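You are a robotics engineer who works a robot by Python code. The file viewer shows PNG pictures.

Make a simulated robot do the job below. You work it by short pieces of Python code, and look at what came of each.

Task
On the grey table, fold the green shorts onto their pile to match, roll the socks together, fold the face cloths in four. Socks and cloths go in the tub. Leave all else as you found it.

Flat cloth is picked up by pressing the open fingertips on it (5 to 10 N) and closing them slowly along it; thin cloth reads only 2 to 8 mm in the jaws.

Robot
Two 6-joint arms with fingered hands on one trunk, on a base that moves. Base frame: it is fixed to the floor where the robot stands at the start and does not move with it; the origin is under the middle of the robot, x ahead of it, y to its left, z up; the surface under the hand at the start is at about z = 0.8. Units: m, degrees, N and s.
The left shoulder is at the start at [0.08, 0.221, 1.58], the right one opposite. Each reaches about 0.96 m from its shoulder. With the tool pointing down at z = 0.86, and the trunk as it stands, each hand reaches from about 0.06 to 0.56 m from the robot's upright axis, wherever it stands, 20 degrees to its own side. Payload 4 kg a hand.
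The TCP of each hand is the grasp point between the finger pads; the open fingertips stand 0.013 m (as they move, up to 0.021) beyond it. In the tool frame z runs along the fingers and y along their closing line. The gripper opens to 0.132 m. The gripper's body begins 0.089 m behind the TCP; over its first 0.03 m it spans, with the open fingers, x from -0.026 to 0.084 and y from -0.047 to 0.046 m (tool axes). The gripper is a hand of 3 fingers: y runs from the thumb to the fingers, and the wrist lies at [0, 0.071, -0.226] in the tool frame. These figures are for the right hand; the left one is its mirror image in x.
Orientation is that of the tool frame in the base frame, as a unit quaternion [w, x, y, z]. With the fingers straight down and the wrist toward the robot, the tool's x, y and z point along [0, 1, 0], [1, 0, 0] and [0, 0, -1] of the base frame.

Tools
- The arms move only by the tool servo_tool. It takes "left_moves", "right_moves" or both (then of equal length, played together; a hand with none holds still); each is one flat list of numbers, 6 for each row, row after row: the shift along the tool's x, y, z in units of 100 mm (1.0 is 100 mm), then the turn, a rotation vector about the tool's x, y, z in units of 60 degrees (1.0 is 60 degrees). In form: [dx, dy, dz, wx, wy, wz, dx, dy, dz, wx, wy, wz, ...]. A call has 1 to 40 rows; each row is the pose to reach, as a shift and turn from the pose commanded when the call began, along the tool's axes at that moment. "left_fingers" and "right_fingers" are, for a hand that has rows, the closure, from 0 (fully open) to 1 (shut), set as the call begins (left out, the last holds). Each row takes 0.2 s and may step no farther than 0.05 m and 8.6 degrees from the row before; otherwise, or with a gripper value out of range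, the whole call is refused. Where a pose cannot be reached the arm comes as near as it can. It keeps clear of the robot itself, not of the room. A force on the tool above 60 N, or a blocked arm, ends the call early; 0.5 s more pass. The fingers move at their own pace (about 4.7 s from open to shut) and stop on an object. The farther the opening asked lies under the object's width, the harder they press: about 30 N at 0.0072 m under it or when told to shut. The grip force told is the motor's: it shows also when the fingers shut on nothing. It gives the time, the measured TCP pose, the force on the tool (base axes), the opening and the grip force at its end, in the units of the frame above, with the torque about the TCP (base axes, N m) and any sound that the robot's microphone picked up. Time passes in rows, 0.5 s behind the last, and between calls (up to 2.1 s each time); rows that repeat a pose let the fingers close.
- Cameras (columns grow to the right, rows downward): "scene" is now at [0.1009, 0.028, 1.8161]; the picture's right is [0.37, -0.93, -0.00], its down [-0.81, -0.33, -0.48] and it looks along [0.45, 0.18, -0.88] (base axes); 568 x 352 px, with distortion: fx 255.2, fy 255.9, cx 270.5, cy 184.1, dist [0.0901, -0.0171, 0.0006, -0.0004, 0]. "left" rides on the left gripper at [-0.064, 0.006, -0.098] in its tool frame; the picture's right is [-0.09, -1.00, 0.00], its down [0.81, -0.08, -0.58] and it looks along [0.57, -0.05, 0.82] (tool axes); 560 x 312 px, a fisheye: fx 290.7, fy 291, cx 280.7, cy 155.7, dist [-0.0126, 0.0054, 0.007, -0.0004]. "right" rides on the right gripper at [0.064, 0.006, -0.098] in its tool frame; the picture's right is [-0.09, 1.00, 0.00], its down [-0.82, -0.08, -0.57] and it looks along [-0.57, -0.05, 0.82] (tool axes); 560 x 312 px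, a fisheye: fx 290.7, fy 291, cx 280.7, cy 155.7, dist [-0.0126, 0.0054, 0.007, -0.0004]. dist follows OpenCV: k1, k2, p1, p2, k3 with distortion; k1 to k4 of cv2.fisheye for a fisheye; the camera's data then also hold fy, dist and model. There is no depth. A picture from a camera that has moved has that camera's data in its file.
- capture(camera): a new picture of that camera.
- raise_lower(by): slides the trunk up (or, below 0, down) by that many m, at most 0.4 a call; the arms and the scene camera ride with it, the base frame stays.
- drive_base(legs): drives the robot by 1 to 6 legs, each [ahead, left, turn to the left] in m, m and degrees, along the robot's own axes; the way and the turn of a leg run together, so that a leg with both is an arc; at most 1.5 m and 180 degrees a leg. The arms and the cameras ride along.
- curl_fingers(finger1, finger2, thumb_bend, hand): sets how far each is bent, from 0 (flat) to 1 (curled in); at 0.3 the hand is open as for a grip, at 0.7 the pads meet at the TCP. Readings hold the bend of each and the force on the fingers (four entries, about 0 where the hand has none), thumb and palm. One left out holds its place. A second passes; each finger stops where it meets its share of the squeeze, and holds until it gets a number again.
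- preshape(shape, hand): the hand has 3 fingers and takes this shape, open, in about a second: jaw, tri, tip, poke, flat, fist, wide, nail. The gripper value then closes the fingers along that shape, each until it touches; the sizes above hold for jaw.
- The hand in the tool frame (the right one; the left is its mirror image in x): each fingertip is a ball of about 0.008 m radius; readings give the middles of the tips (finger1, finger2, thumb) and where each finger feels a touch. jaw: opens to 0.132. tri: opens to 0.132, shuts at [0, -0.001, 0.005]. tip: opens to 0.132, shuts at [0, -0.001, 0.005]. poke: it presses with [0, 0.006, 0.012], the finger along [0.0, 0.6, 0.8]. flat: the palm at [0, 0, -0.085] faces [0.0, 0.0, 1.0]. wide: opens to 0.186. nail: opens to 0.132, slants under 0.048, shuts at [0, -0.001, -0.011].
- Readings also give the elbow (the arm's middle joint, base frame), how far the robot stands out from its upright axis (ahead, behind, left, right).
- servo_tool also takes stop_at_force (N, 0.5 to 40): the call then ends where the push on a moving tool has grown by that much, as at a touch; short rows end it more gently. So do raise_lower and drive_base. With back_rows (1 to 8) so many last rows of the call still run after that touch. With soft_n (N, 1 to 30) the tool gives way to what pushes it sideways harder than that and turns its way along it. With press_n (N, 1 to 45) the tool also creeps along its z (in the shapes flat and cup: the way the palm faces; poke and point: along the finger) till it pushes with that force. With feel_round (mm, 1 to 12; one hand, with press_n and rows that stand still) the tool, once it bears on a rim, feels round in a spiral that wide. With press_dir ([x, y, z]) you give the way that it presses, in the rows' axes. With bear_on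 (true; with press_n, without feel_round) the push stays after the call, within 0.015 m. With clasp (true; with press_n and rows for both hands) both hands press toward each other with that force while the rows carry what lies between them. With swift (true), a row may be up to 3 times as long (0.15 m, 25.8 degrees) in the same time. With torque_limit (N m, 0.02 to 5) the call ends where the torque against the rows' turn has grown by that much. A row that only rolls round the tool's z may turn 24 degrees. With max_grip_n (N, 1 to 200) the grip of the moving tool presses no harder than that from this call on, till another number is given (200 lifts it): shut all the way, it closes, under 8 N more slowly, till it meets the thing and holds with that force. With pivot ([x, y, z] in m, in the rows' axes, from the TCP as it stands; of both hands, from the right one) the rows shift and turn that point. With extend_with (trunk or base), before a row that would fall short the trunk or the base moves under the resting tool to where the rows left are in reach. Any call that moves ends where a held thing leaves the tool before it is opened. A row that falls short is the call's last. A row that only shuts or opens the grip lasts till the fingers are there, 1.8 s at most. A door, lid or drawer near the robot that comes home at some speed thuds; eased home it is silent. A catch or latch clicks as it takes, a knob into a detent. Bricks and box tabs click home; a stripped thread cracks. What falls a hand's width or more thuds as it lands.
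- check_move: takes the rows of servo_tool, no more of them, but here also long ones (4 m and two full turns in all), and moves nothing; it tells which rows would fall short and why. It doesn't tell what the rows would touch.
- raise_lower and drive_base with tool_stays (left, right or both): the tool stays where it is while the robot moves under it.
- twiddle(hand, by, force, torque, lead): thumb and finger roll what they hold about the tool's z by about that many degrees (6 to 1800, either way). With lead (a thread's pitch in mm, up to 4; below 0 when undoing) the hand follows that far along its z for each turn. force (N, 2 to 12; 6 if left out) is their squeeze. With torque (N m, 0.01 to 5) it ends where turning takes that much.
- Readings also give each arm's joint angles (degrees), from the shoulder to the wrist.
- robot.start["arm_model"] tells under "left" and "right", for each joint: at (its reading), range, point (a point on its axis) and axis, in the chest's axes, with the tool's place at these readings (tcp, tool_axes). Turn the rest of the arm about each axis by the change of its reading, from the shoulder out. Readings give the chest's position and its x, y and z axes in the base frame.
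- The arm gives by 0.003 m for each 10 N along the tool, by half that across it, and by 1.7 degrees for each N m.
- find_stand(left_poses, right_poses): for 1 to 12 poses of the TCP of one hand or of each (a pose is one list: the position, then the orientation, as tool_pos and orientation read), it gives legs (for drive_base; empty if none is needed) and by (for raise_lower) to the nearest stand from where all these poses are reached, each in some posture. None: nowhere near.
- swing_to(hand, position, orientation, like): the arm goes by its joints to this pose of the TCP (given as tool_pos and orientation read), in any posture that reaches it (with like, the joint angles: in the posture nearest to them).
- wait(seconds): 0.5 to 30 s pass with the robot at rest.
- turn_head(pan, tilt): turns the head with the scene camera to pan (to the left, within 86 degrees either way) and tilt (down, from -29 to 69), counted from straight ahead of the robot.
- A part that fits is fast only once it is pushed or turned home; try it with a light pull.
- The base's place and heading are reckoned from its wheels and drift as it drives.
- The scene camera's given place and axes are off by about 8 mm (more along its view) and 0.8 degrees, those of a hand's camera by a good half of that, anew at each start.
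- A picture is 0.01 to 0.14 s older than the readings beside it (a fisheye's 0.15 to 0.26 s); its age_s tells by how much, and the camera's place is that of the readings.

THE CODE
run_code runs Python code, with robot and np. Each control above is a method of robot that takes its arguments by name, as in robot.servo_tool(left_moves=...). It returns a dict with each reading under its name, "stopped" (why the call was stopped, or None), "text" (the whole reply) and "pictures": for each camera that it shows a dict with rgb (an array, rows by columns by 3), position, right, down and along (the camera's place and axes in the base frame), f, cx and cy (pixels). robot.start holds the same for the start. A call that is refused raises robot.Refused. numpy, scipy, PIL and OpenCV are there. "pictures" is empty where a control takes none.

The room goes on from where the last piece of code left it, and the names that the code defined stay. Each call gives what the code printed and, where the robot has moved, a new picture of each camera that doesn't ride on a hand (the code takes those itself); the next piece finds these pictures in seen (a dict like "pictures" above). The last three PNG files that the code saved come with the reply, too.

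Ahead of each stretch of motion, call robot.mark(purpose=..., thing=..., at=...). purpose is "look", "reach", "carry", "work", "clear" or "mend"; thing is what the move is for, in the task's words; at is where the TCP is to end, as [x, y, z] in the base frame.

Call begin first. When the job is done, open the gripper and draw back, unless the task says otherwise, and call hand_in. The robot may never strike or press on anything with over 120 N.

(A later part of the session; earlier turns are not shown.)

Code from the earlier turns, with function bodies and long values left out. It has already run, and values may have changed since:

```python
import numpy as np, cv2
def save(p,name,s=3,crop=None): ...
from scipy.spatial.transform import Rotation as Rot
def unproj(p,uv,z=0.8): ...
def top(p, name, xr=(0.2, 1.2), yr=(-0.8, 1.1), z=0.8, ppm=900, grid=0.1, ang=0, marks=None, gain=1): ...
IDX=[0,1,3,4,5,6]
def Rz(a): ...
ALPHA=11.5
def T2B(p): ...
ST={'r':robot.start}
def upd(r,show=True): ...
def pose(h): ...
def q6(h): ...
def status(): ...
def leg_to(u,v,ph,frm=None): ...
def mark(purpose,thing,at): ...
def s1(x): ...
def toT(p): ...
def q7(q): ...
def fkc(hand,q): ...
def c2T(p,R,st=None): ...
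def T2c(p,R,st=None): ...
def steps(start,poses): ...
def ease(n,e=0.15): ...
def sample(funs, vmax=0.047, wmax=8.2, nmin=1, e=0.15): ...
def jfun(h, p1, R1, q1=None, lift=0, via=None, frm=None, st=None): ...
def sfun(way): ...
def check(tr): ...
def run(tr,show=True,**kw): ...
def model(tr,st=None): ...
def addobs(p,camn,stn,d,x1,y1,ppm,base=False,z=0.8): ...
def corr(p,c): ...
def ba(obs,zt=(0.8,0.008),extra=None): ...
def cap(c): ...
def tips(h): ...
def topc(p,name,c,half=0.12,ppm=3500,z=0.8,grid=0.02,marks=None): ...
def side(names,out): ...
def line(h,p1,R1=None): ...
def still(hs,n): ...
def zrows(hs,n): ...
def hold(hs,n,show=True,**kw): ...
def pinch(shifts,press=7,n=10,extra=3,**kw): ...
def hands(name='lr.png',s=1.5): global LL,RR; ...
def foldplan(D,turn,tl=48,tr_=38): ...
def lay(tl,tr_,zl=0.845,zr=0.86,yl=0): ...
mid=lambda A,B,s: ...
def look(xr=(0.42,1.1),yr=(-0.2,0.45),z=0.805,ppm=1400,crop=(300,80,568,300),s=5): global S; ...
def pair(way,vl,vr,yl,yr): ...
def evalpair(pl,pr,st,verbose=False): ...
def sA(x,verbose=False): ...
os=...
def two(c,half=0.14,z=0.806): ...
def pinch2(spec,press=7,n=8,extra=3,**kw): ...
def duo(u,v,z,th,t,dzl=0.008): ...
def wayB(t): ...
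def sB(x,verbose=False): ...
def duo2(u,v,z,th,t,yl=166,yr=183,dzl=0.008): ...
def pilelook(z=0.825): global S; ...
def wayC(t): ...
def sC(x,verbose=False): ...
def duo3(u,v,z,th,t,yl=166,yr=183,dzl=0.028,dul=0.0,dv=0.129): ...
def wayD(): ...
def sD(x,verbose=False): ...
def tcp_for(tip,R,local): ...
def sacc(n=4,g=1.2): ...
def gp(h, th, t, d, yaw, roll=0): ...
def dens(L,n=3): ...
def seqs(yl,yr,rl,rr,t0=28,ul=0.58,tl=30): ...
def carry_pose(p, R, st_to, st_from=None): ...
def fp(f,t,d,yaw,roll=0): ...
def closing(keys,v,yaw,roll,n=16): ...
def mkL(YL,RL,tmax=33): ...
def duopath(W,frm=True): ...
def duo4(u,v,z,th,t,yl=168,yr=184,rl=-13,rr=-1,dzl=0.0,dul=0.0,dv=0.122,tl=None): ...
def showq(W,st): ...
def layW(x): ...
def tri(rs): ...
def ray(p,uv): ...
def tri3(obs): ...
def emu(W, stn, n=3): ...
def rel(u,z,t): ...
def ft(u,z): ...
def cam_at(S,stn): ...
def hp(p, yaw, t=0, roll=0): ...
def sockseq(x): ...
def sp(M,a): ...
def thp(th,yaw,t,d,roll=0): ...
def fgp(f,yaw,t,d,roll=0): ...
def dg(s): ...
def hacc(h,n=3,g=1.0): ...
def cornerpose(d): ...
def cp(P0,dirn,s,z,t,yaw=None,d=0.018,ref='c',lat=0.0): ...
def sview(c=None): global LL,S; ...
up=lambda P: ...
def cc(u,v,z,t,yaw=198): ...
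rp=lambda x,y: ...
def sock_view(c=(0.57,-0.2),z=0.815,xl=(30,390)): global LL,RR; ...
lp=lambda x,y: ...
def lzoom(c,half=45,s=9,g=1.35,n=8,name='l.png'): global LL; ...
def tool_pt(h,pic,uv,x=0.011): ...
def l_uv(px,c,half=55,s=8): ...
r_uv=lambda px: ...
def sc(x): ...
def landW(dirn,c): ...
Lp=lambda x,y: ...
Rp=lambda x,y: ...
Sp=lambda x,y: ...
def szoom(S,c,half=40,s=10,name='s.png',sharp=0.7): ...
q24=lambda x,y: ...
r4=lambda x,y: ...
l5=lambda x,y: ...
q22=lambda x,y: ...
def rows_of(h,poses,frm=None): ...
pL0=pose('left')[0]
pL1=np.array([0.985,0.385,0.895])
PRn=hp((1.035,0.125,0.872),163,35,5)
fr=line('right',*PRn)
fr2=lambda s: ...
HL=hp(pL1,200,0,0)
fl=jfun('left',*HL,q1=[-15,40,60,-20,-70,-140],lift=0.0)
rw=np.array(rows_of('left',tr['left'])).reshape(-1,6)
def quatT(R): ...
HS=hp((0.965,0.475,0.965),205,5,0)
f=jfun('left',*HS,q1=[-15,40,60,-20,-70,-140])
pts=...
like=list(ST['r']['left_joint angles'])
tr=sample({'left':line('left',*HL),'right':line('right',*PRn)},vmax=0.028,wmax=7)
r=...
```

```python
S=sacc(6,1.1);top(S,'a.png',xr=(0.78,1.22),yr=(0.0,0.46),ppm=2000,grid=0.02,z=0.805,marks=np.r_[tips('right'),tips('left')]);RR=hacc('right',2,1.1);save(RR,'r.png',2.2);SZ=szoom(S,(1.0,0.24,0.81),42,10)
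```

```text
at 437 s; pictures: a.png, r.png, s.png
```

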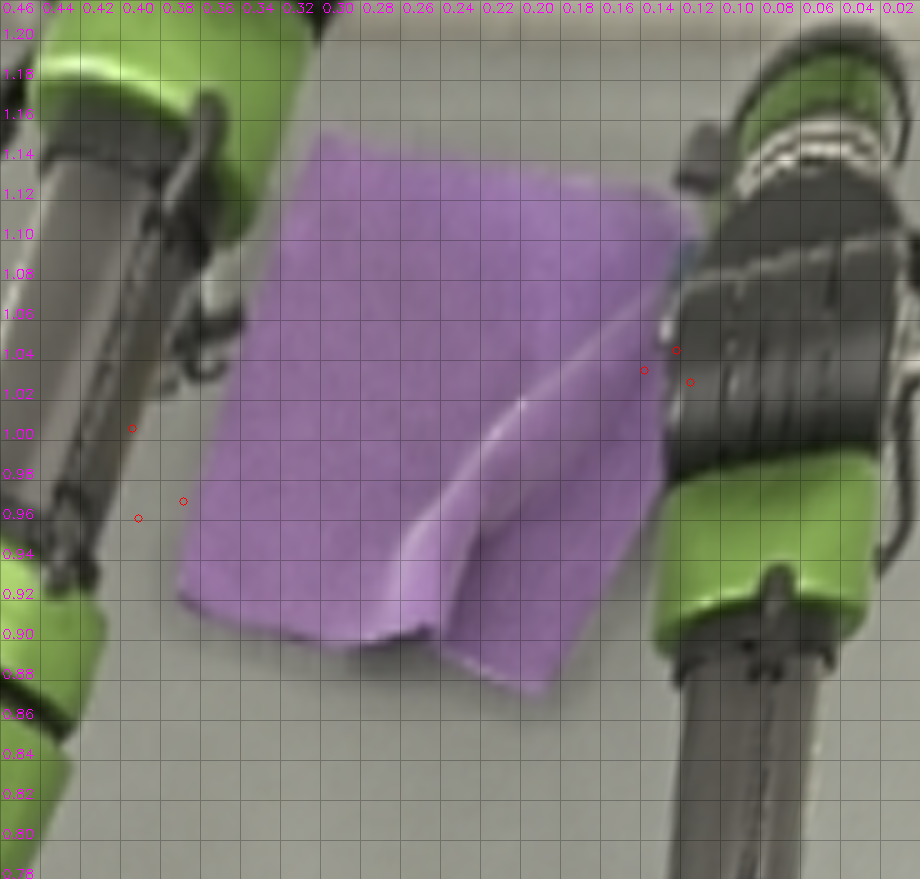

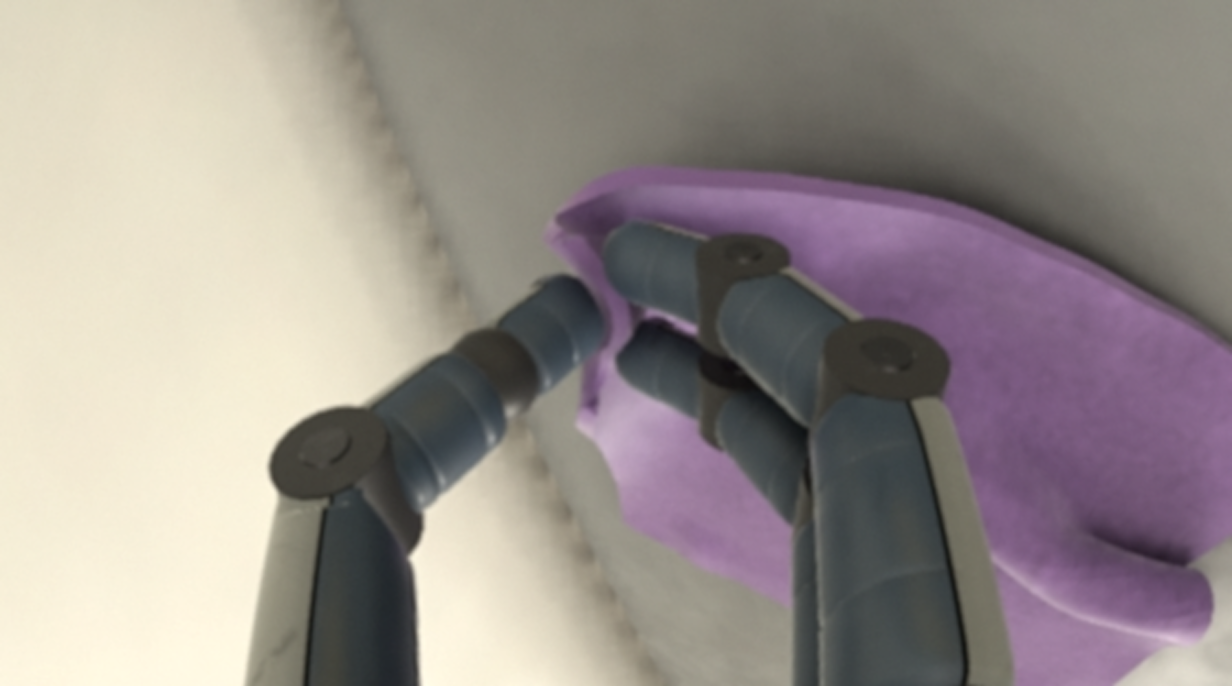

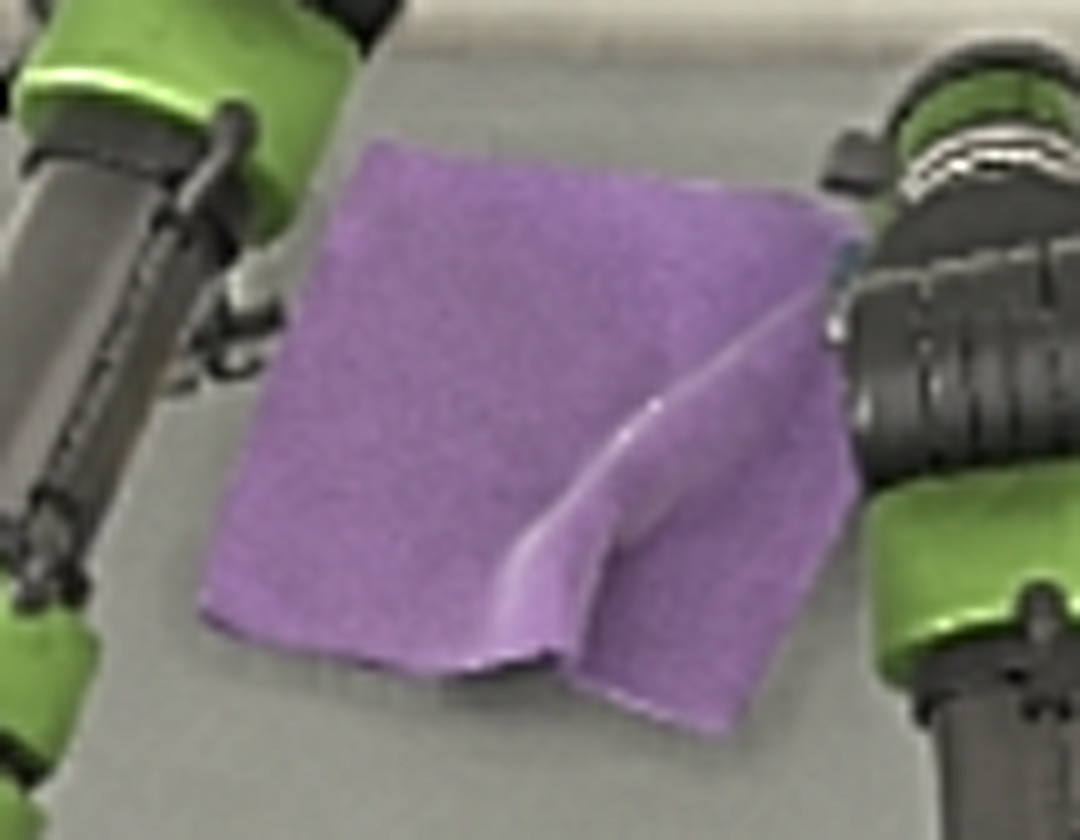

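```python
PD=hp((0.948,0.342,0.8155),188,0)
tr=sample({'left':sfun([pose('left'),hp((0.952,0.347,0.845),190,0),PD])},vmax=0.025,nmin=4)
PD2=hp((0.806,0.487,0.8155),200,0);PRn=hp((0.985,0.283,0.868),175,33,4)
t2=sample({'left':sfun([PD,PD2]),'right':line('right',*PRn)},vmax=0.028,wmax=7)
full={'left':tr['left']+t2['left'],'right':[pose('right')]*len(tr['left'])+t2['right']};model(full);r=check(full)
if 'every row' in r['text']:
    mark('work','purple face cloth',PD2[0])
    r=run(tr);print(tips('left').round(4))
```

```text
left 13 margin 29.7 (array([ -29.,    5.,   65.,  -27.,  -80., -142.]), array([ -22.,   38.,  107.,  -24.,  -66., -138.])) zmin 0.816
right 13 margin 20.9 (array([ -15.,   11.,   88.,  -28.,  -37., -151.]), array([   1.,   16.,   95.,  -25.,  -31., -148.])) zmin 0.868
armdist 0.065
check: every row is in reach
left fingertips at the last pose, as now bent (base frame): [[0.669, 0.637, 0.81], [0.681, 0.616, 0.81], [0.711, 0.649, 0.811]]
right fingertips at the last pose, as now bent (base frame): [[0.908, 0.462, 0.859], [0.904, 0.486, 0.859], [0.92, 0.476, 0.87]]
t 438.1 stopped None stand [0.2919 0.3823 1.1    1.3205]
left p [0.9484, 0.3415, 0.8167] z [-0. -0. -1.] yaw -171.8 F [1.4, -1.4, 3.4] w 0.0284 g 0.1 ff [0.1, 0.1, 0.0, 0.0, 0.0, 0.1] q [ -29   33   66  -24  -67 -140]
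right p [1.0345, 0.1251, 0.8726] z [ 0.57 -0.08 -0.81] yaw 163.0 F [0.0, -0.8, -1.3] w 0.0 g 9.9 ff [0.0, 0.1, 0.0, 0.0, 0.0, 0.0] q [   2   15   90  -23  -32 -152]
5 rows; ["left joints allow a turn about the tool's z of: [20.0, -70.0]"]
[[0.9255 0.351  0.8115]
 [0.9291 0.3274 0.812 ]
 [0.9699 0.345  0.8126]]
at 438 s; pictures: scene
```

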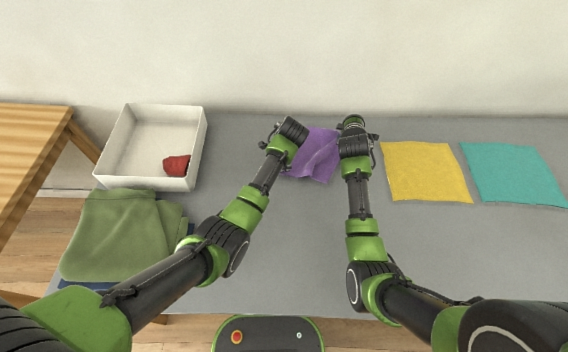

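```python
r=run(t2)
HC=hp((1.0,0.487,0.86),186,-2)
tr=sample({'left':sfun([pose('left'),hp((0.83,0.487,0.85),197,0),hp((0.92,0.487,0.875),191,-1),HC])},vmax=0.04);r=check(tr)
if 'every row' in r['text']:
    mark('reach','purple face cloth',(1.01,0.487,0.815));r=run(tr)
    S=sacc(3,1.1);top(S,'b.png',xr=(0.7,1.1),yr=(0.18,0.58),ppm=2000,grid=0.02,z=0.805,marks=np.r_[tips('right'),tips('left')]);LL=hacc('left',2,1.1);save(LL,'l.png',2.2);topc(LL,'a.png',(1.0,0.46),half=0.1,ppm=4000,marks=tips('left'),z=0.803,grid=0.02)
```

```text
t 440.3 stopped None stand [0.2919 0.3822 1.1    1.3204]
left p [0.8061, 0.4872, 0.8162] z [ 0.  0. -1.] yaw -160.2 F [1.2, -2.5, 4.4] w 0.026 g 8.0 ff [0.0, 0.0, 0.0, 0.0, 0.1, 0.1] q [ -22    4  108  -26  -80 -142]
right p [0.9855, 0.2837, 0.8671] z [ 0.54  0.02 -0.84] yaw 174.6 F [-0.6, -1.4, -1.1] w 0.0 g 9.8 ff [0.1, 0.0, 0.0, 0.1, 0.0, 0.0] q [ -15   10   96  -28  -38 -148]
8 rows; ["left joints allow a turn about the tool's z of: [20.0, -60.0]", "right joints allow a turn about the tool's z of: [140.0, -10.0]"]
check: every row is in reach
left fingertips at the last pose, as now bent (base frame): [[0.866, 0.684, 0.855], [0.873, 0.661, 0.855], [0.898, 0.682, 0.855]]
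t 443.2 stopped None stand [0.2919 0.3822 1.1    1.3204]
left p [1.0003, 0.4878, 0.8571] z [-0.04  0.   -1.  ] yaw -173.9 F [0.8, -1.0, 0.8] w 0.0249 g 0.0 ff [0.0, 0.1, 0.1, 0.0, 0.0, 0.0] q [ -14   34   71  -12  -69 -161]
right p [0.9858, 0.2836, 0.8672] z [ 0.54  0.02 -0.84] yaw 174.7 F [-0.3, -1.6, -1.0] w 0.0 g 9.9 ff [0.0, 0.0, 0.0, 0.0, 0.1, 0.0] q [ -15   10   96  -28  -38 -148]
6 rows; ["left joints allow a turn about the tool's z of: [10.0, -90.0]"]
at 443 s; pictures: scene, b.png, l.png, a.png
```

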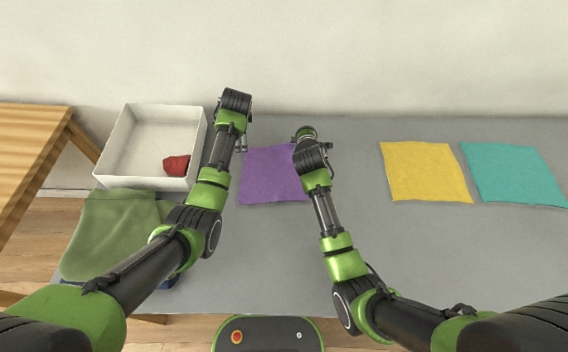

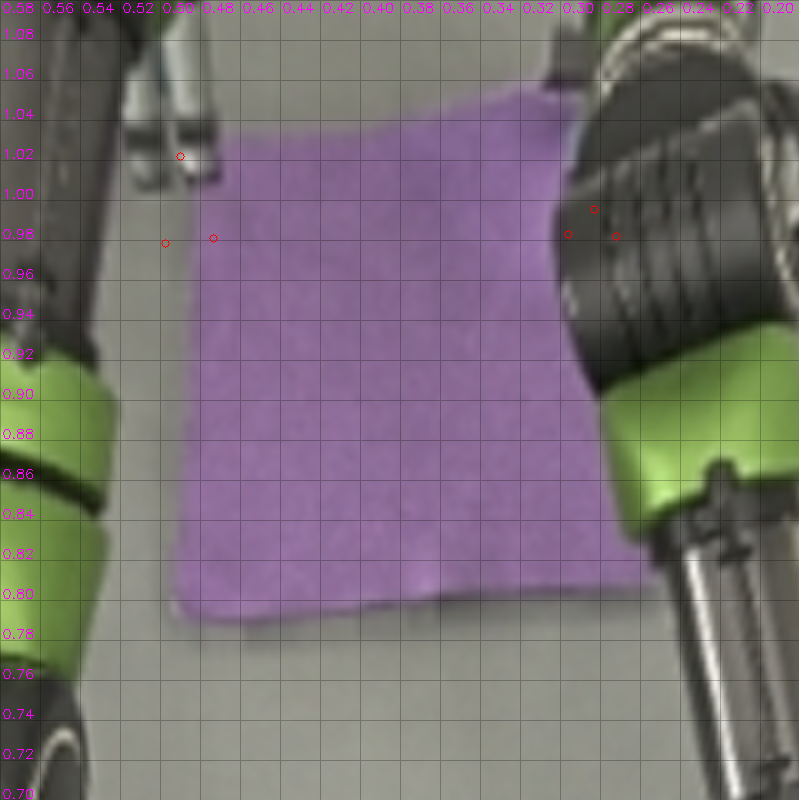

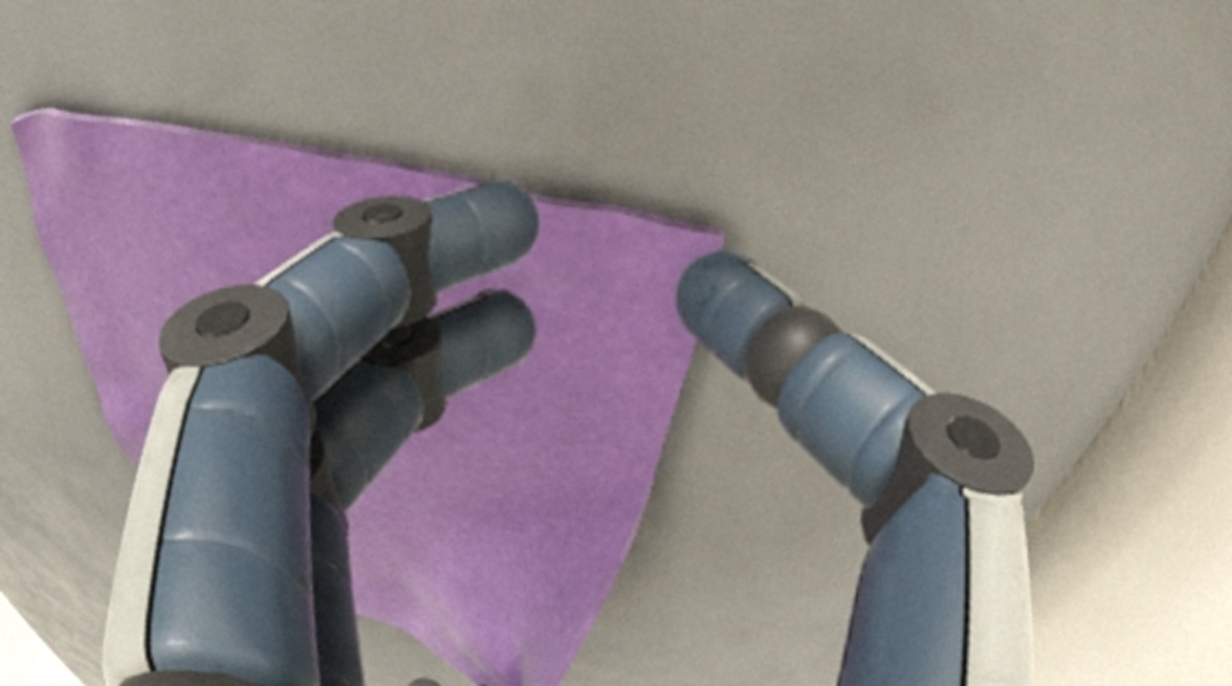

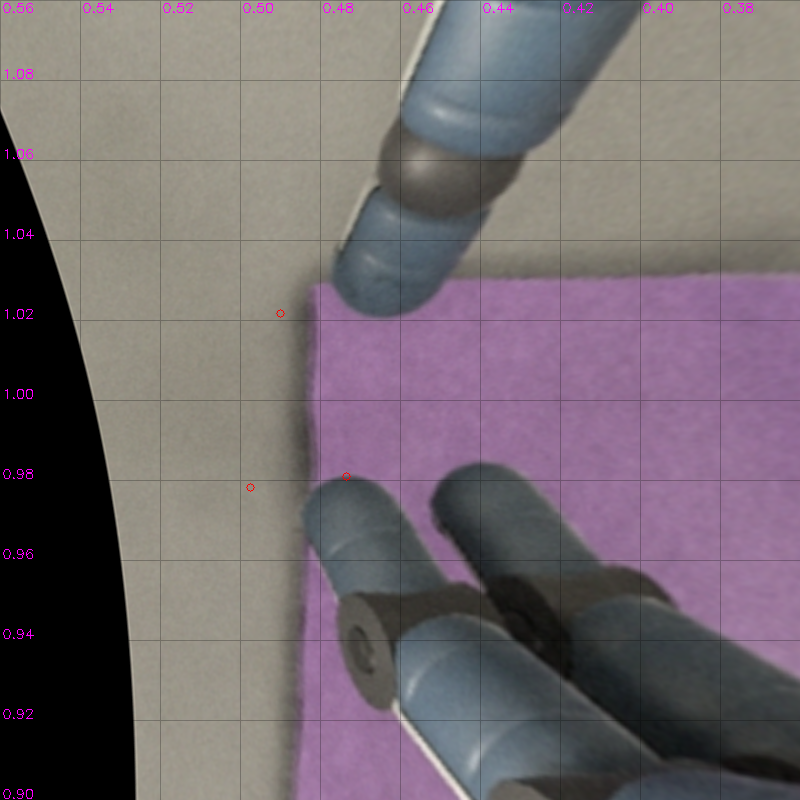

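```python
GC=hp((1.0175,0.461,0.8135),184,-3.5)
tr=sample({'left':sfun([pose('left'),hp((1.016,0.464,0.835),184,-3.5),GC])},vmax=0.016,nmin=4);r=check(tr)
if 'every row' in r['text']:
    r=run(tr);print(tips('left').round(4))
    LL=hacc('left',2,1.2);save(LL,'l0.png',2.6,(100,0,500,260))
    if r['left_ft_force'][2]>2.5:
        r=pinch({'left':0.012},press=6,n=5,extra=2,max_grip_n=10);print(tips('left').round(4))
        LL=hacc('left',2,1.2);save(LL,'l.png',2.6,(100,0,500,260))
```

```text
check: every row is in reach
left fingertips at the last pose, as now bent (base frame): [[0.881, 0.66, 0.81], [0.888, 0.637, 0.81], [0.926, 0.66, 0.809]]
t 444.4 stopped None stand [0.2919 0.3822 1.1    1.3205]
left p [1.0178, 0.4602, 0.8154] z [-0.06 -0.01 -1.  ] yaw -176.1 F [0.8, 0.6, 2.5] w 0.0251 g 0.2 ff [0.0, 0.0, 0.0, 0.0, 0.7, 0.0] q [ -15   39   56  -12  -60 -159]
right p [0.9856, 0.2835, 0.8676] z [ 0.54  0.02 -0.84] yaw 174.7 F [0.2, -1.4, -0.8] w 0.0 g 10.0 ff [0.0, 0.0, 0.1, 0.0, 0.0, 0.0] q [ -15   10   96  -28  -38 -148]
4 rows; ["left joints allow a turn about the tool's z of: [10.0, -60.0]"]
[[0.9959 0.4708 0.8123]
 [0.9978 0.4464 0.8117]
 [1.0392 0.4616 0.81  ]]
at 444 s; pictures: scene, l0.png
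```

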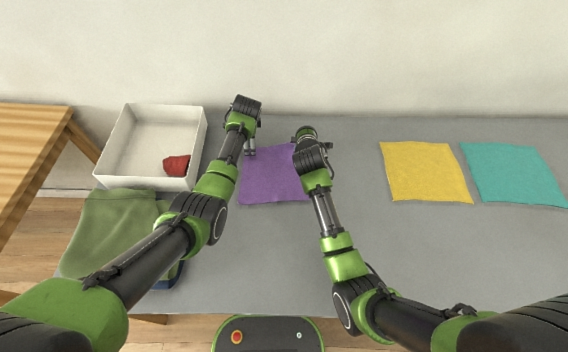

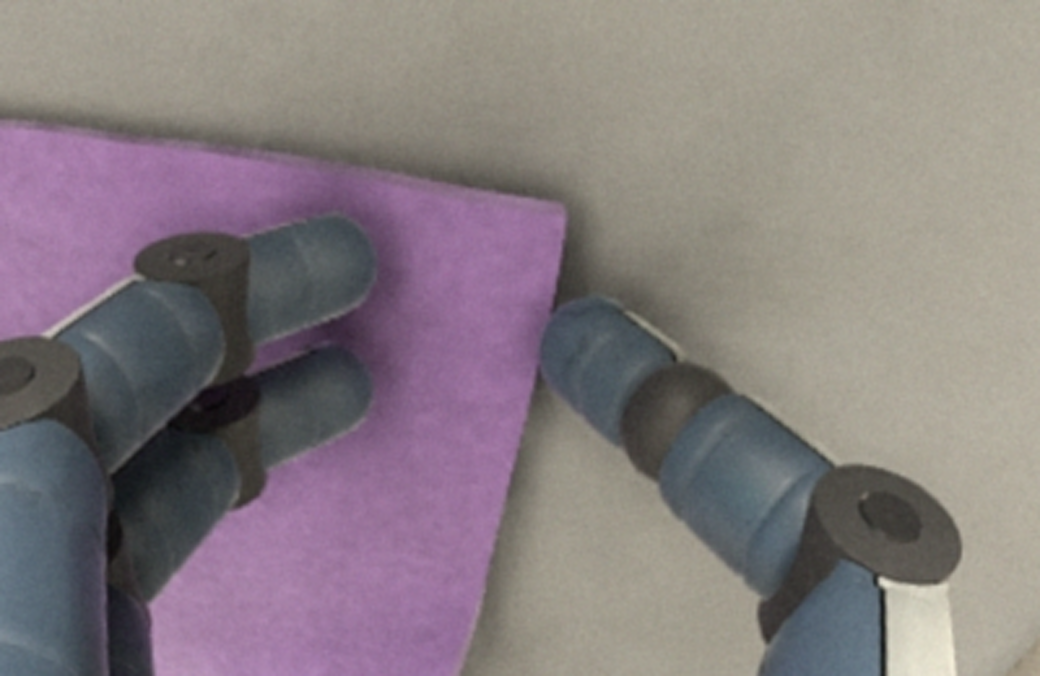

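```python
def pinch3(spec,press=6,n=5,extra=2,**kw):
    # spec: hand -> (shift y, shift z)
    a={}
    for h,(sy,sz) in spec.items():
        o=[]
        for i in range(n+extra): o+=[0,sy*min(1,(i+1)/n)/0.1,sz/0.1,0,0,0]
        a[h+'_moves']=o;a[h+'_fingers']=1.0
    r=robot.servo_tool(**a,press_n=press,**kw);upd(r);return r
r=pinch3({'left':(0.012,0.0012)},max_grip_n=10);print(tips('left').round(4))
LL=hacc('left',2,1.2);save(LL,'l.png',2.6,(100,0,500,260))
```

```text
t 446.4 stopped None stand [0.2919 0.3822 1.1    1.3204]
left p [1.0057, 0.459, 0.8157] z [-0.06 -0.01 -1.  ] yaw -176.1 F [0.3, -1.0, 6.2] w 0.0 g 9.7 ff [0.0, 0.0, 0.0, 0.0, 0.1, 0.0] q [ -16   37   60  -12  -62 -159]
right p [0.9855, 0.2834, 0.8675] z [ 0.54  0.02 -0.84] yaw 174.7 F [0.2, -1.6, -0.8] w 0.0 g 10.7 ff [0.0, 0.1, 0.1, 0.0, 0.1, 0.0] q [ -15   10   96  -28  -38 -148]
[[0.9979 0.4715 0.8114]
 [0.9985 0.4466 0.8104]
 [1.0158 0.4592 0.8106]]
at 446 s; pictures: scene, l.png
```

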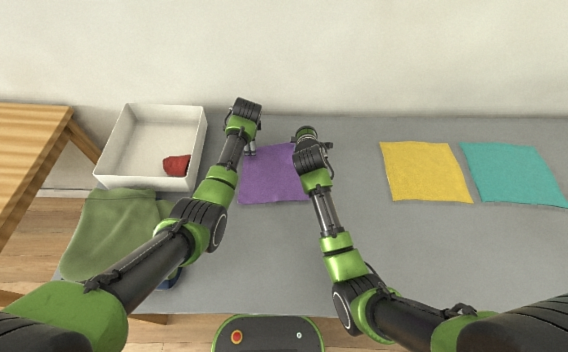

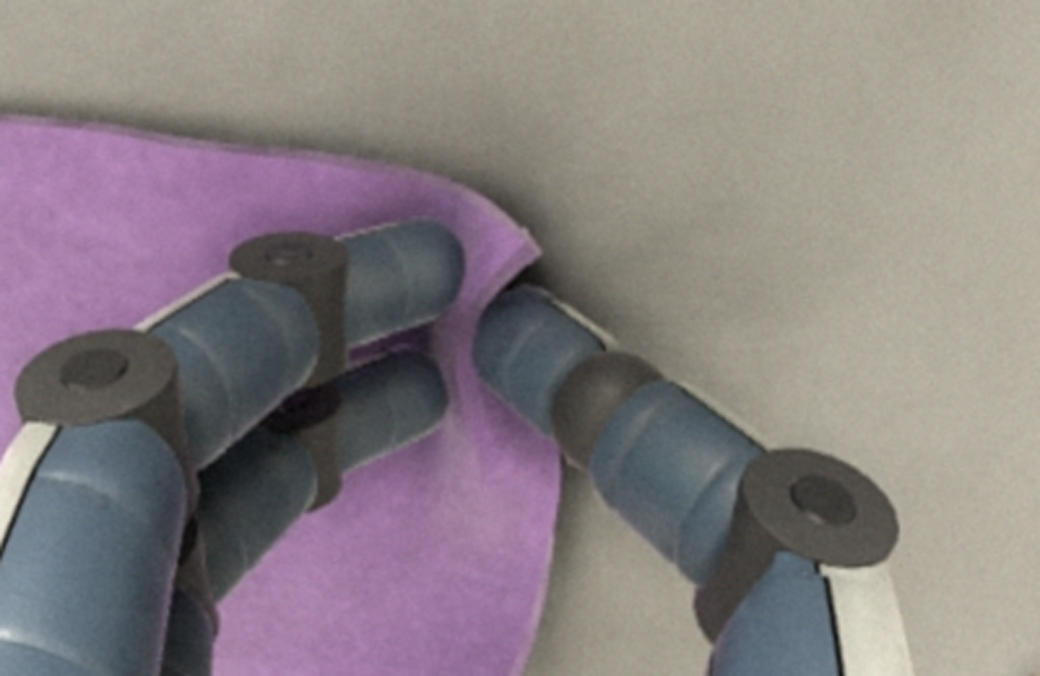

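```python
def duoW(u,z,t,vl,vr,yl=184,yr=176,dur=0.0,rl=0,rr=0,tr_=None):
    return hp((u,vl,z),yl,t,rl),hp((u+dur,vr,z),yr,t if tr_ is None else tr_,rr)
W=[duoW(0.99,0.865,10,0.461,0.272,tr_=30,dur=0.002,rr=2),duoW(0.95,0.91,25,0.464,0.271,tr_=32,dur=0.006),duoW(0.89,0.915,36,0.467,0.273,dur=0.01)]
tr=sample(duopath(W),vmax=0.025,wmax=7);model(tr);r=check(tr)
if 'every row' in r['text']:
    mark('work','purple face cloth',W[-1][0][0]);r=run(tr)
    hands(s=1.6);S=sacc(2,1.1);SZ=szoom(S,(0.88,0.37,0.84),55,7)
```

```text
left 8 margin 12.8 (array([ -25.,    1.,   66.,  -38.,  -62., -159.]), array([ -16.,   34.,  114.,  -14.,  -47., -145.])) zmin 0.832
right 8 margin 18.0 (array([ -19.,   -0.,   93.,  -34.,  -47., -154.]), array([ -13.,   13.,  115.,  -26.,  -38., -149.])) zmin 0.865
armdist 0.058
check: every row is in reach
left fingertips at the last pose, as now bent (base frame): [[0.772, 0.646, 0.904], [0.778, 0.623, 0.904], [0.789, 0.639, 0.914]]
right fingertips at the last pose, as now bent (base frame): [[0.827, 0.435, 0.906], [0.823, 0.458, 0.905], [0.837, 0.448, 0.917]]
t 448.6 stopped None stand [0.2919 0.3822 1.1    1.3204]
left p [0.8895, 0.4675, 0.9129] z [ 0.59  0.03 -0.81] yaw -175.7 F [1.4, -2.4, 0.8] w 0.0 g 10.1 ff [0.0, 0.0, 0.0, 0.1, 0.1, 0.0] q [ -26    0  115  -39  -48 -143]
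right p [0.9008, 0.2726, 0.9148] z [ 0.59 -0.04 -0.81] yaw 176.0 F [0.1, -0.5, -0.2] w 0.0 g 9.6 ff [0.0, 0.0, 0.1, 0.0, 0.0, 0.1] q [ -18   -1  116  -33  -45 -150]
8 rows; ["left joints allow a turn about the tool's z of: [10.0, -100.0]", "right joints allow a turn about the tool's z of: [110.0, -10.0]"]
at 449 s; pictures: scene, lr.png, s.png
```

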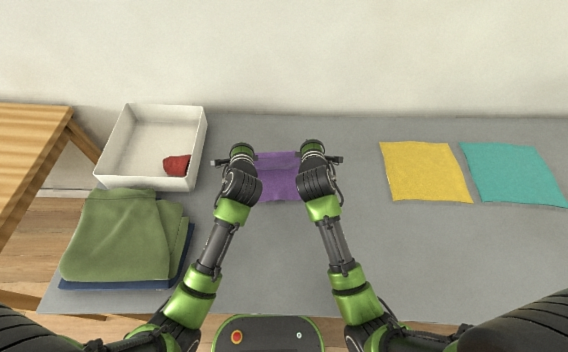

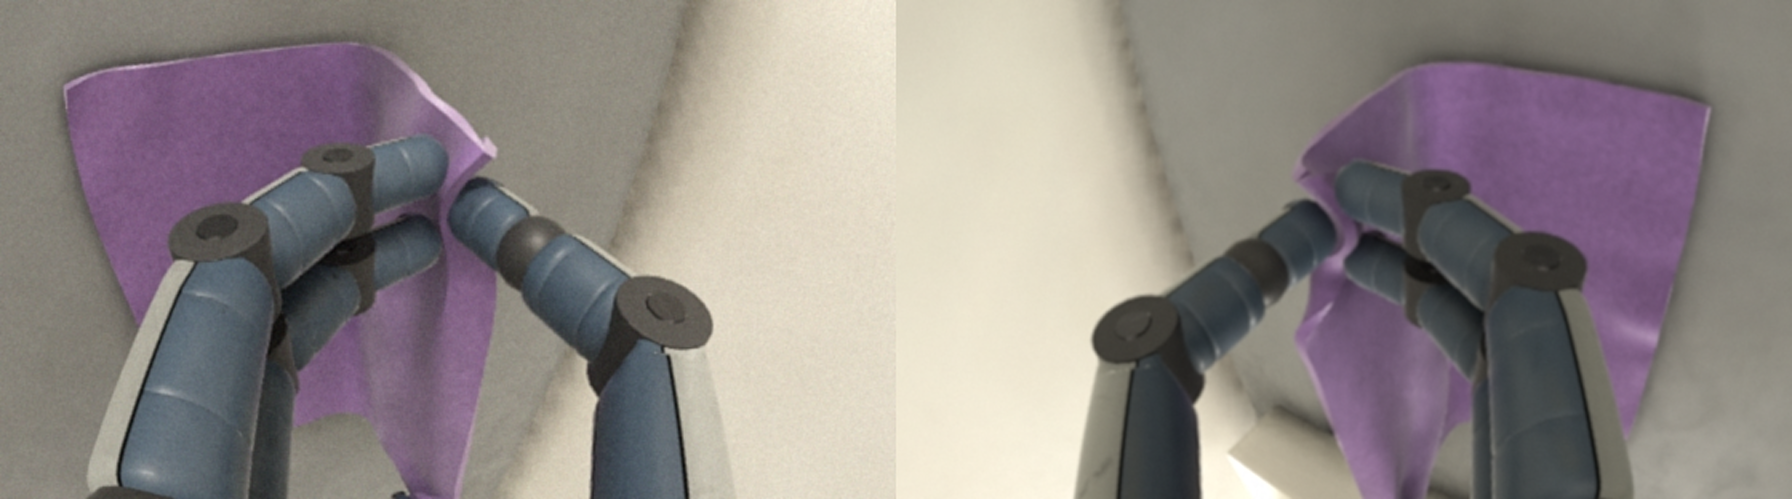

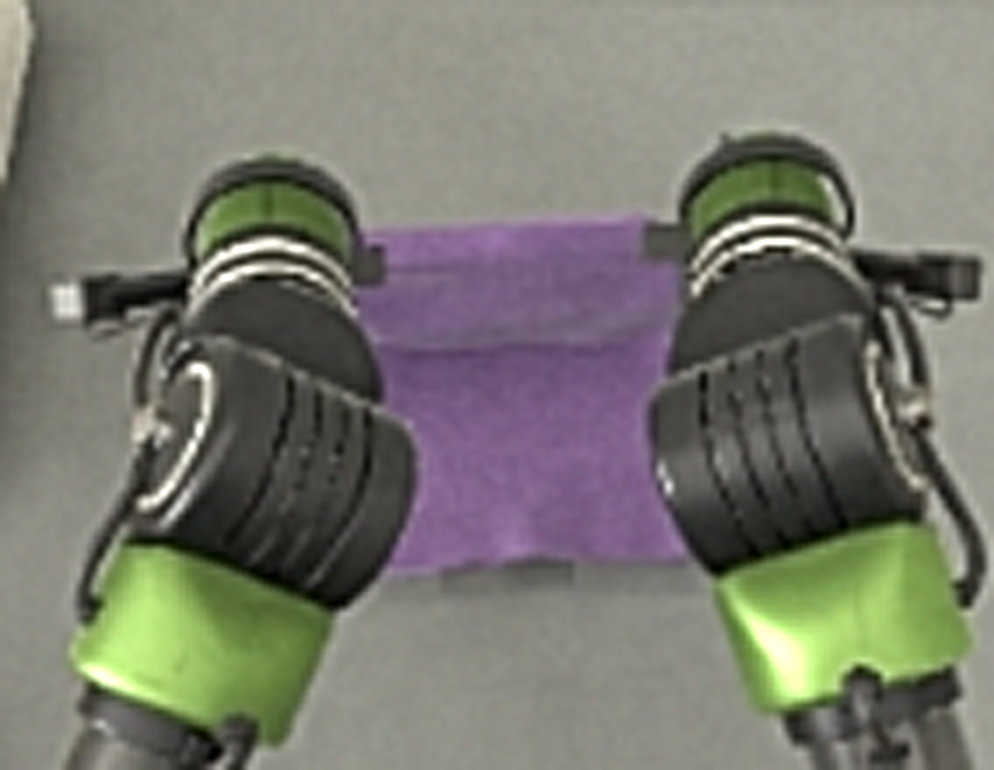

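```python
D_=unproj(LL,Lp(64,88),0.805)[0];B_=unproj(RR,Rp(1711,104),0.805)[0];print(D_.round(4),B_.round(4),np.linalg.norm(D_-B_))
print('left edge',unproj(LL,Lp(300,45),0.805).round(4),'right edge',unproj(RR,Rp(1470,63),0.805).round(4))
def tool_pt2(h,pic,uv,ax=1,val=0.0):
    p,R=pose(h);o=R.T@(np.array(pic['position'])-p);d=R.T@ray(pic,uv)[0];return o+d*(val-o[ax])/d[ax]
for z in(0.0,0.006,0.012): print(z,tool_pt2('left',LL,Lp(494,150),2,z).round(4),tool_pt2('right',RR,Rp(1297,177),2,z).round(4))
top(LL,'a.png',xr=(0.74,1.0),yr=(0.24,0.54),ppm=2400,grid=0.02,z=0.805);top(RR,'b.png',xr=(0.74,1.0),yr=(0.2,0.5),ppm=2400,grid=0.02,z=0.805);side(['a.png','b.png'],'ab.png');os.remove('a.png');os.remove('b.png')
```

```text
[0.7951 0.4861 0.805 ] [0.8079 0.2546 0.805 ] 0.2318842498451065
left edge [[0.8903 0.4909 0.805 ]] right edge [[0.9086 0.2512 0.805 ]]
0.0 [-0.0193 -0.0097  0.    ] [ 0.0174 -0.0076  0.    ]
0.006 [-0.0168 -0.0106  0.006 ] [ 0.0145 -0.0086  0.006 ]
0.012 [-0.0144 -0.0114  0.012 ] [ 0.0116 -0.0095  0.012 ]
at 449 s; pictures: ab.png
```

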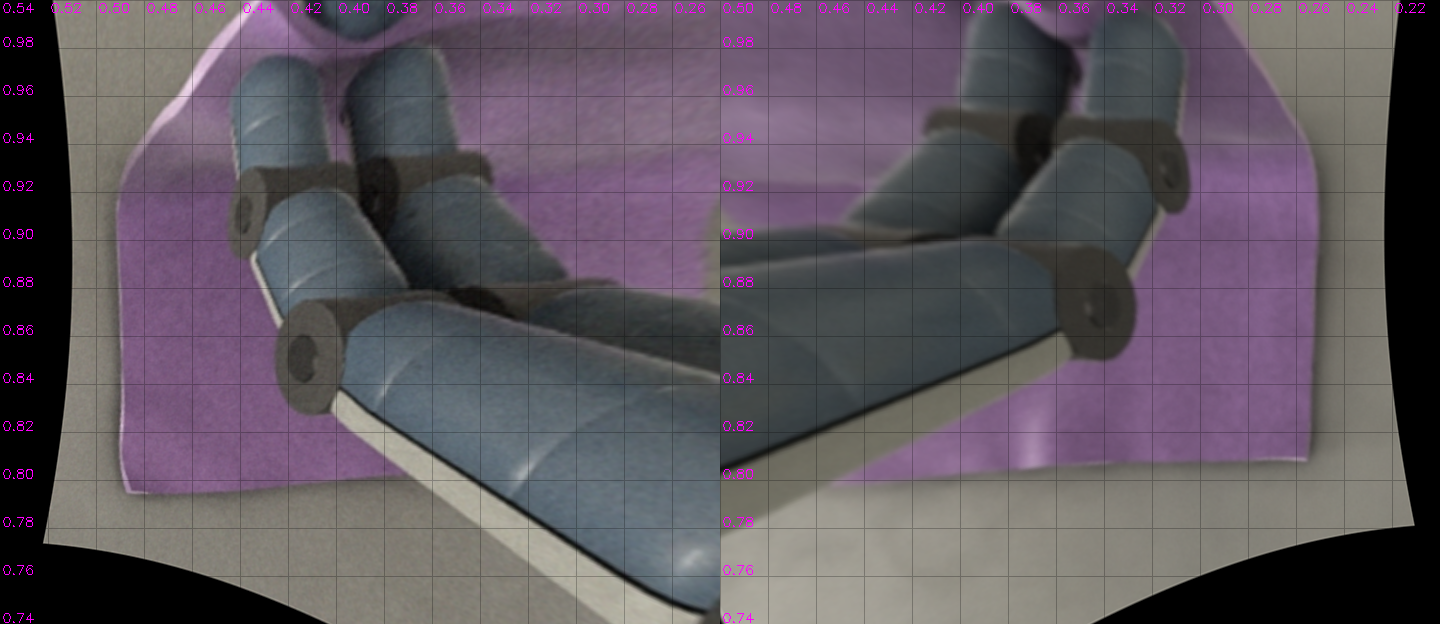

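```python
W=[duoW(0.848,0.895,36,0.468,0.274,dur=0.012),duoW(0.818,0.862,35,0.468,0.274,dur=0.013),duoW(0.805,0.829,33,0.468,0.274,dur=0.013)]
tr=sample(duopath(W),vmax=0.02,wmax=7);model(tr);r=check(tr)
if 'every row' in r['text']:
    mark('work','purple face cloth',W[-1][0][0]);r=run(tr)
    hands(s=1.6);S=sacc(2,1.1);SZ=szoom(S,(0.86,0.37,0.82),55,7)
    top(LL,'a.png',xr=(0.74,1.0),yr=(0.24,0.54),ppm=2400,grid=0.02,z=0.805,marks=tips('left'));top(RR,'b.png',xr=(0.74,1.0),yr=(0.2,0.5),ppm=2400,grid=0.02,z=0.805,marks=tips('right'));side(['a.png','b.png'],'ab.png');os.remove('a.png');os.remove('b.png')
```

```text
left 7 margin 28.9 (array([ -31.,  -12.,  114.,  -50.,  -47., -143.]), array([ -26.,   -2.,  118.,  -39.,  -44., -129.])) zmin 0.829
right 7 margin 24.5 (array([ -24.,  -13.,  115.,  -46.,  -45., -147.]), array([ -20.,   -2.,  119.,  -35.,  -41., -133.])) zmin 0.829
armdist 0.058
check: every row is in reach
left fingertips at the last pose, as now bent (base frame): [[0.689, 0.63, 0.821], [0.696, 0.607, 0.82], [0.706, 0.622, 0.83]]
right fingertips at the last pose, as now bent (base frame): [[0.745, 0.419, 0.821], [0.741, 0.443, 0.819], [0.756, 0.433, 0.83]]
t 450.8 stopped None stand [0.292  0.3822 1.1    1.3205]
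left p [0.8042, 0.468, 0.8282] z [ 0.54  0.04 -0.84] yaw -176.1 F [1.4, -1.8, 1.8] w 0.0 g 10.1 ff [0.0, 0.0, 0.0, 0.0, 0.1, 0.0] q [ -32  -12  114  -51  -45 -128]
right p [0.8173, 0.2743, 0.8291] z [ 0.54 -0.04 -0.84] yaw 176.1 F [-0.3, -0.7, -0.1] w 0.0 g 10.5 ff [0.0, 0.0, 0.1, 0.0, 0.0, 0.0] q [ -24  -14  116  -45  -40 -134]
7 rows; ["left joints allow a turn about the tool's z of: [20.0, -110.0]", "right joints allow a turn about the tool's z of: [110.0, -20.0]"]
at 451 s; pictures: scene, lr.png, s.png, ab.png
```

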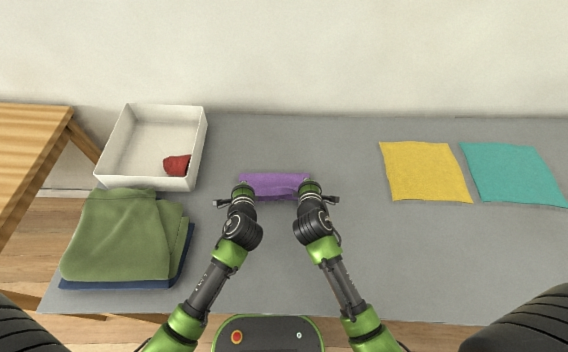

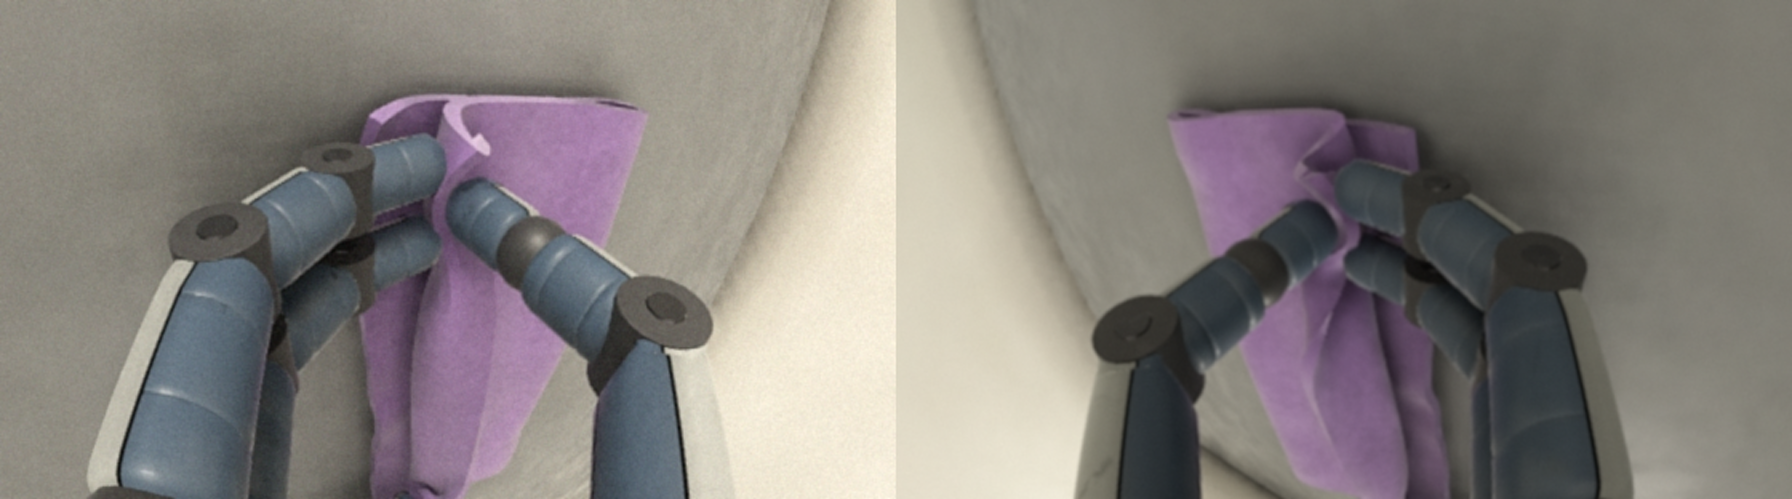

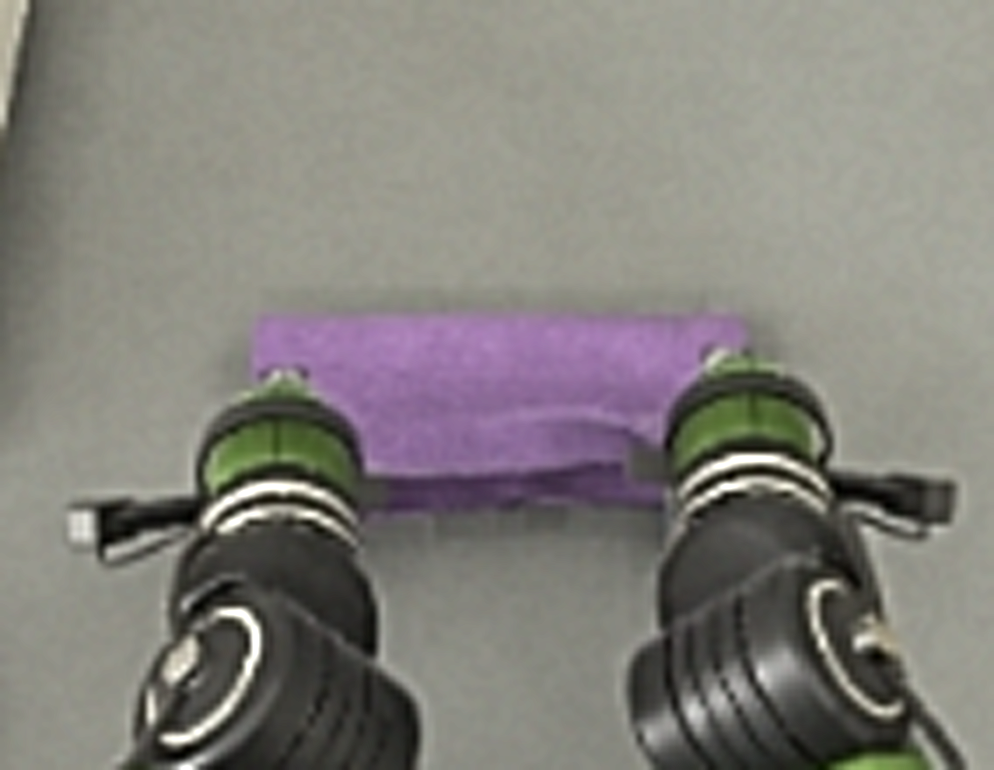

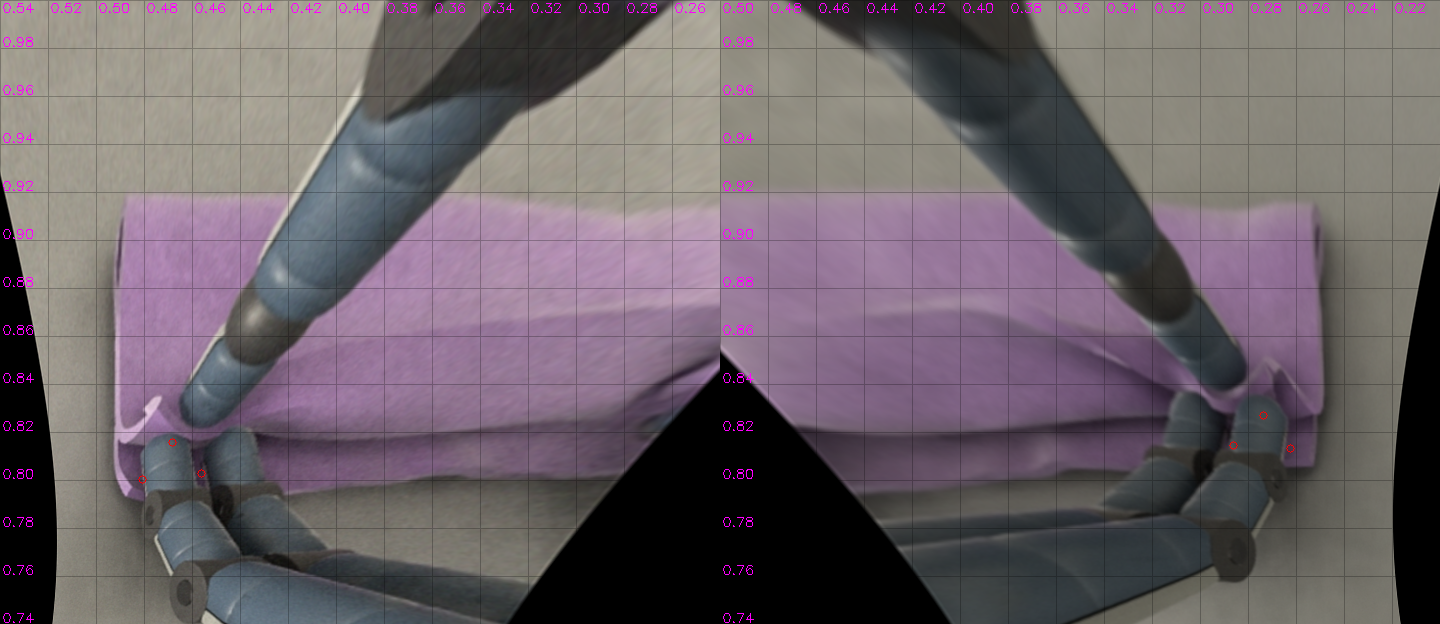

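```python
TL=tips('left')[2];TR=tips('right')[2]
ds=[0.0234,0.029,0.0346,0.040,0.0415];ts=[29,24,19,15,12];zs_=[0.828,0.827,0.826,0.825,0.824]
tr={'left':[thp([TL[0],TL[1],z],184,t,d) for z,t,d in zip(zs_,ts,ds)],'right':[thp([TR[0],TR[1],z],176,t,d) for z,t,d in zip(zs_,ts,ds)]}
r=check(tr)
if 'every row' in r['text']:
    mark('clear','purple face cloth',tr['left'][-1][0]);r=run(tr,left_fingers=0.8,right_fingers=0.8)
def foldlook(ur=(0.74,0.96),vl=(0.30,0.54),vr=(0.2,0.44),z=0.807):
    global S
    hands(s=1.6)
    top(LL,'a.png',xr=ur,yr=vl,ppm=3000,grid=0.02,z=z,marks=tips('left'));top(RR,'b.png',xr=ur,yr=vr,ppm=3000,grid=0.02,z=z,marks=tips('right'));side(['a.png','b.png'],'ab.png');os.remove('a.png');os.remove('b.png')
foldlook()
```

```text
check: every row is in reach
left fingertips at the last pose, as now bent (base frame): [[0.677, 0.626, 0.818], [0.683, 0.603, 0.817], [0.696, 0.619, 0.821]]
right fingertips at the last pose, as now bent (base frame): [[0.731, 0.417, 0.817], [0.727, 0.441, 0.815], [0.745, 0.431, 0.821]]
t 452.4 stopped None stand [0.2919 0.3822 1.1    1.3204]
left p [0.7947, 0.4669, 0.8243] z [ 0.21  0.01 -0.98] yaw -175.8 F [1.1, -2.0, 0.7] w 0.0256 g 0.1 ff [0.0, 0.0, 0.0, 0.0, 0.1, 0.0] q [ -26   -4  115  -26  -65 -149]
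right p [0.8061, 0.2747, 0.823] z [ 0.21 -0.02 -0.98] yaw 176.0 F [0.3, -0.4, -0.2] w 0.0267 g 0.0 ff [0.0, 0.1, 0.0, 0.0, 0.1, 0.1] q [ -20   -5  116  -22  -63 -154]
5 rows; ["left joints allow a turn about the tool's z of: [10.0, -80.0]", "right joints allow a turn about the tool's z of: [80.0, -10.0]"]
at 452 s; pictures: scene, lr.png, ab.png
```

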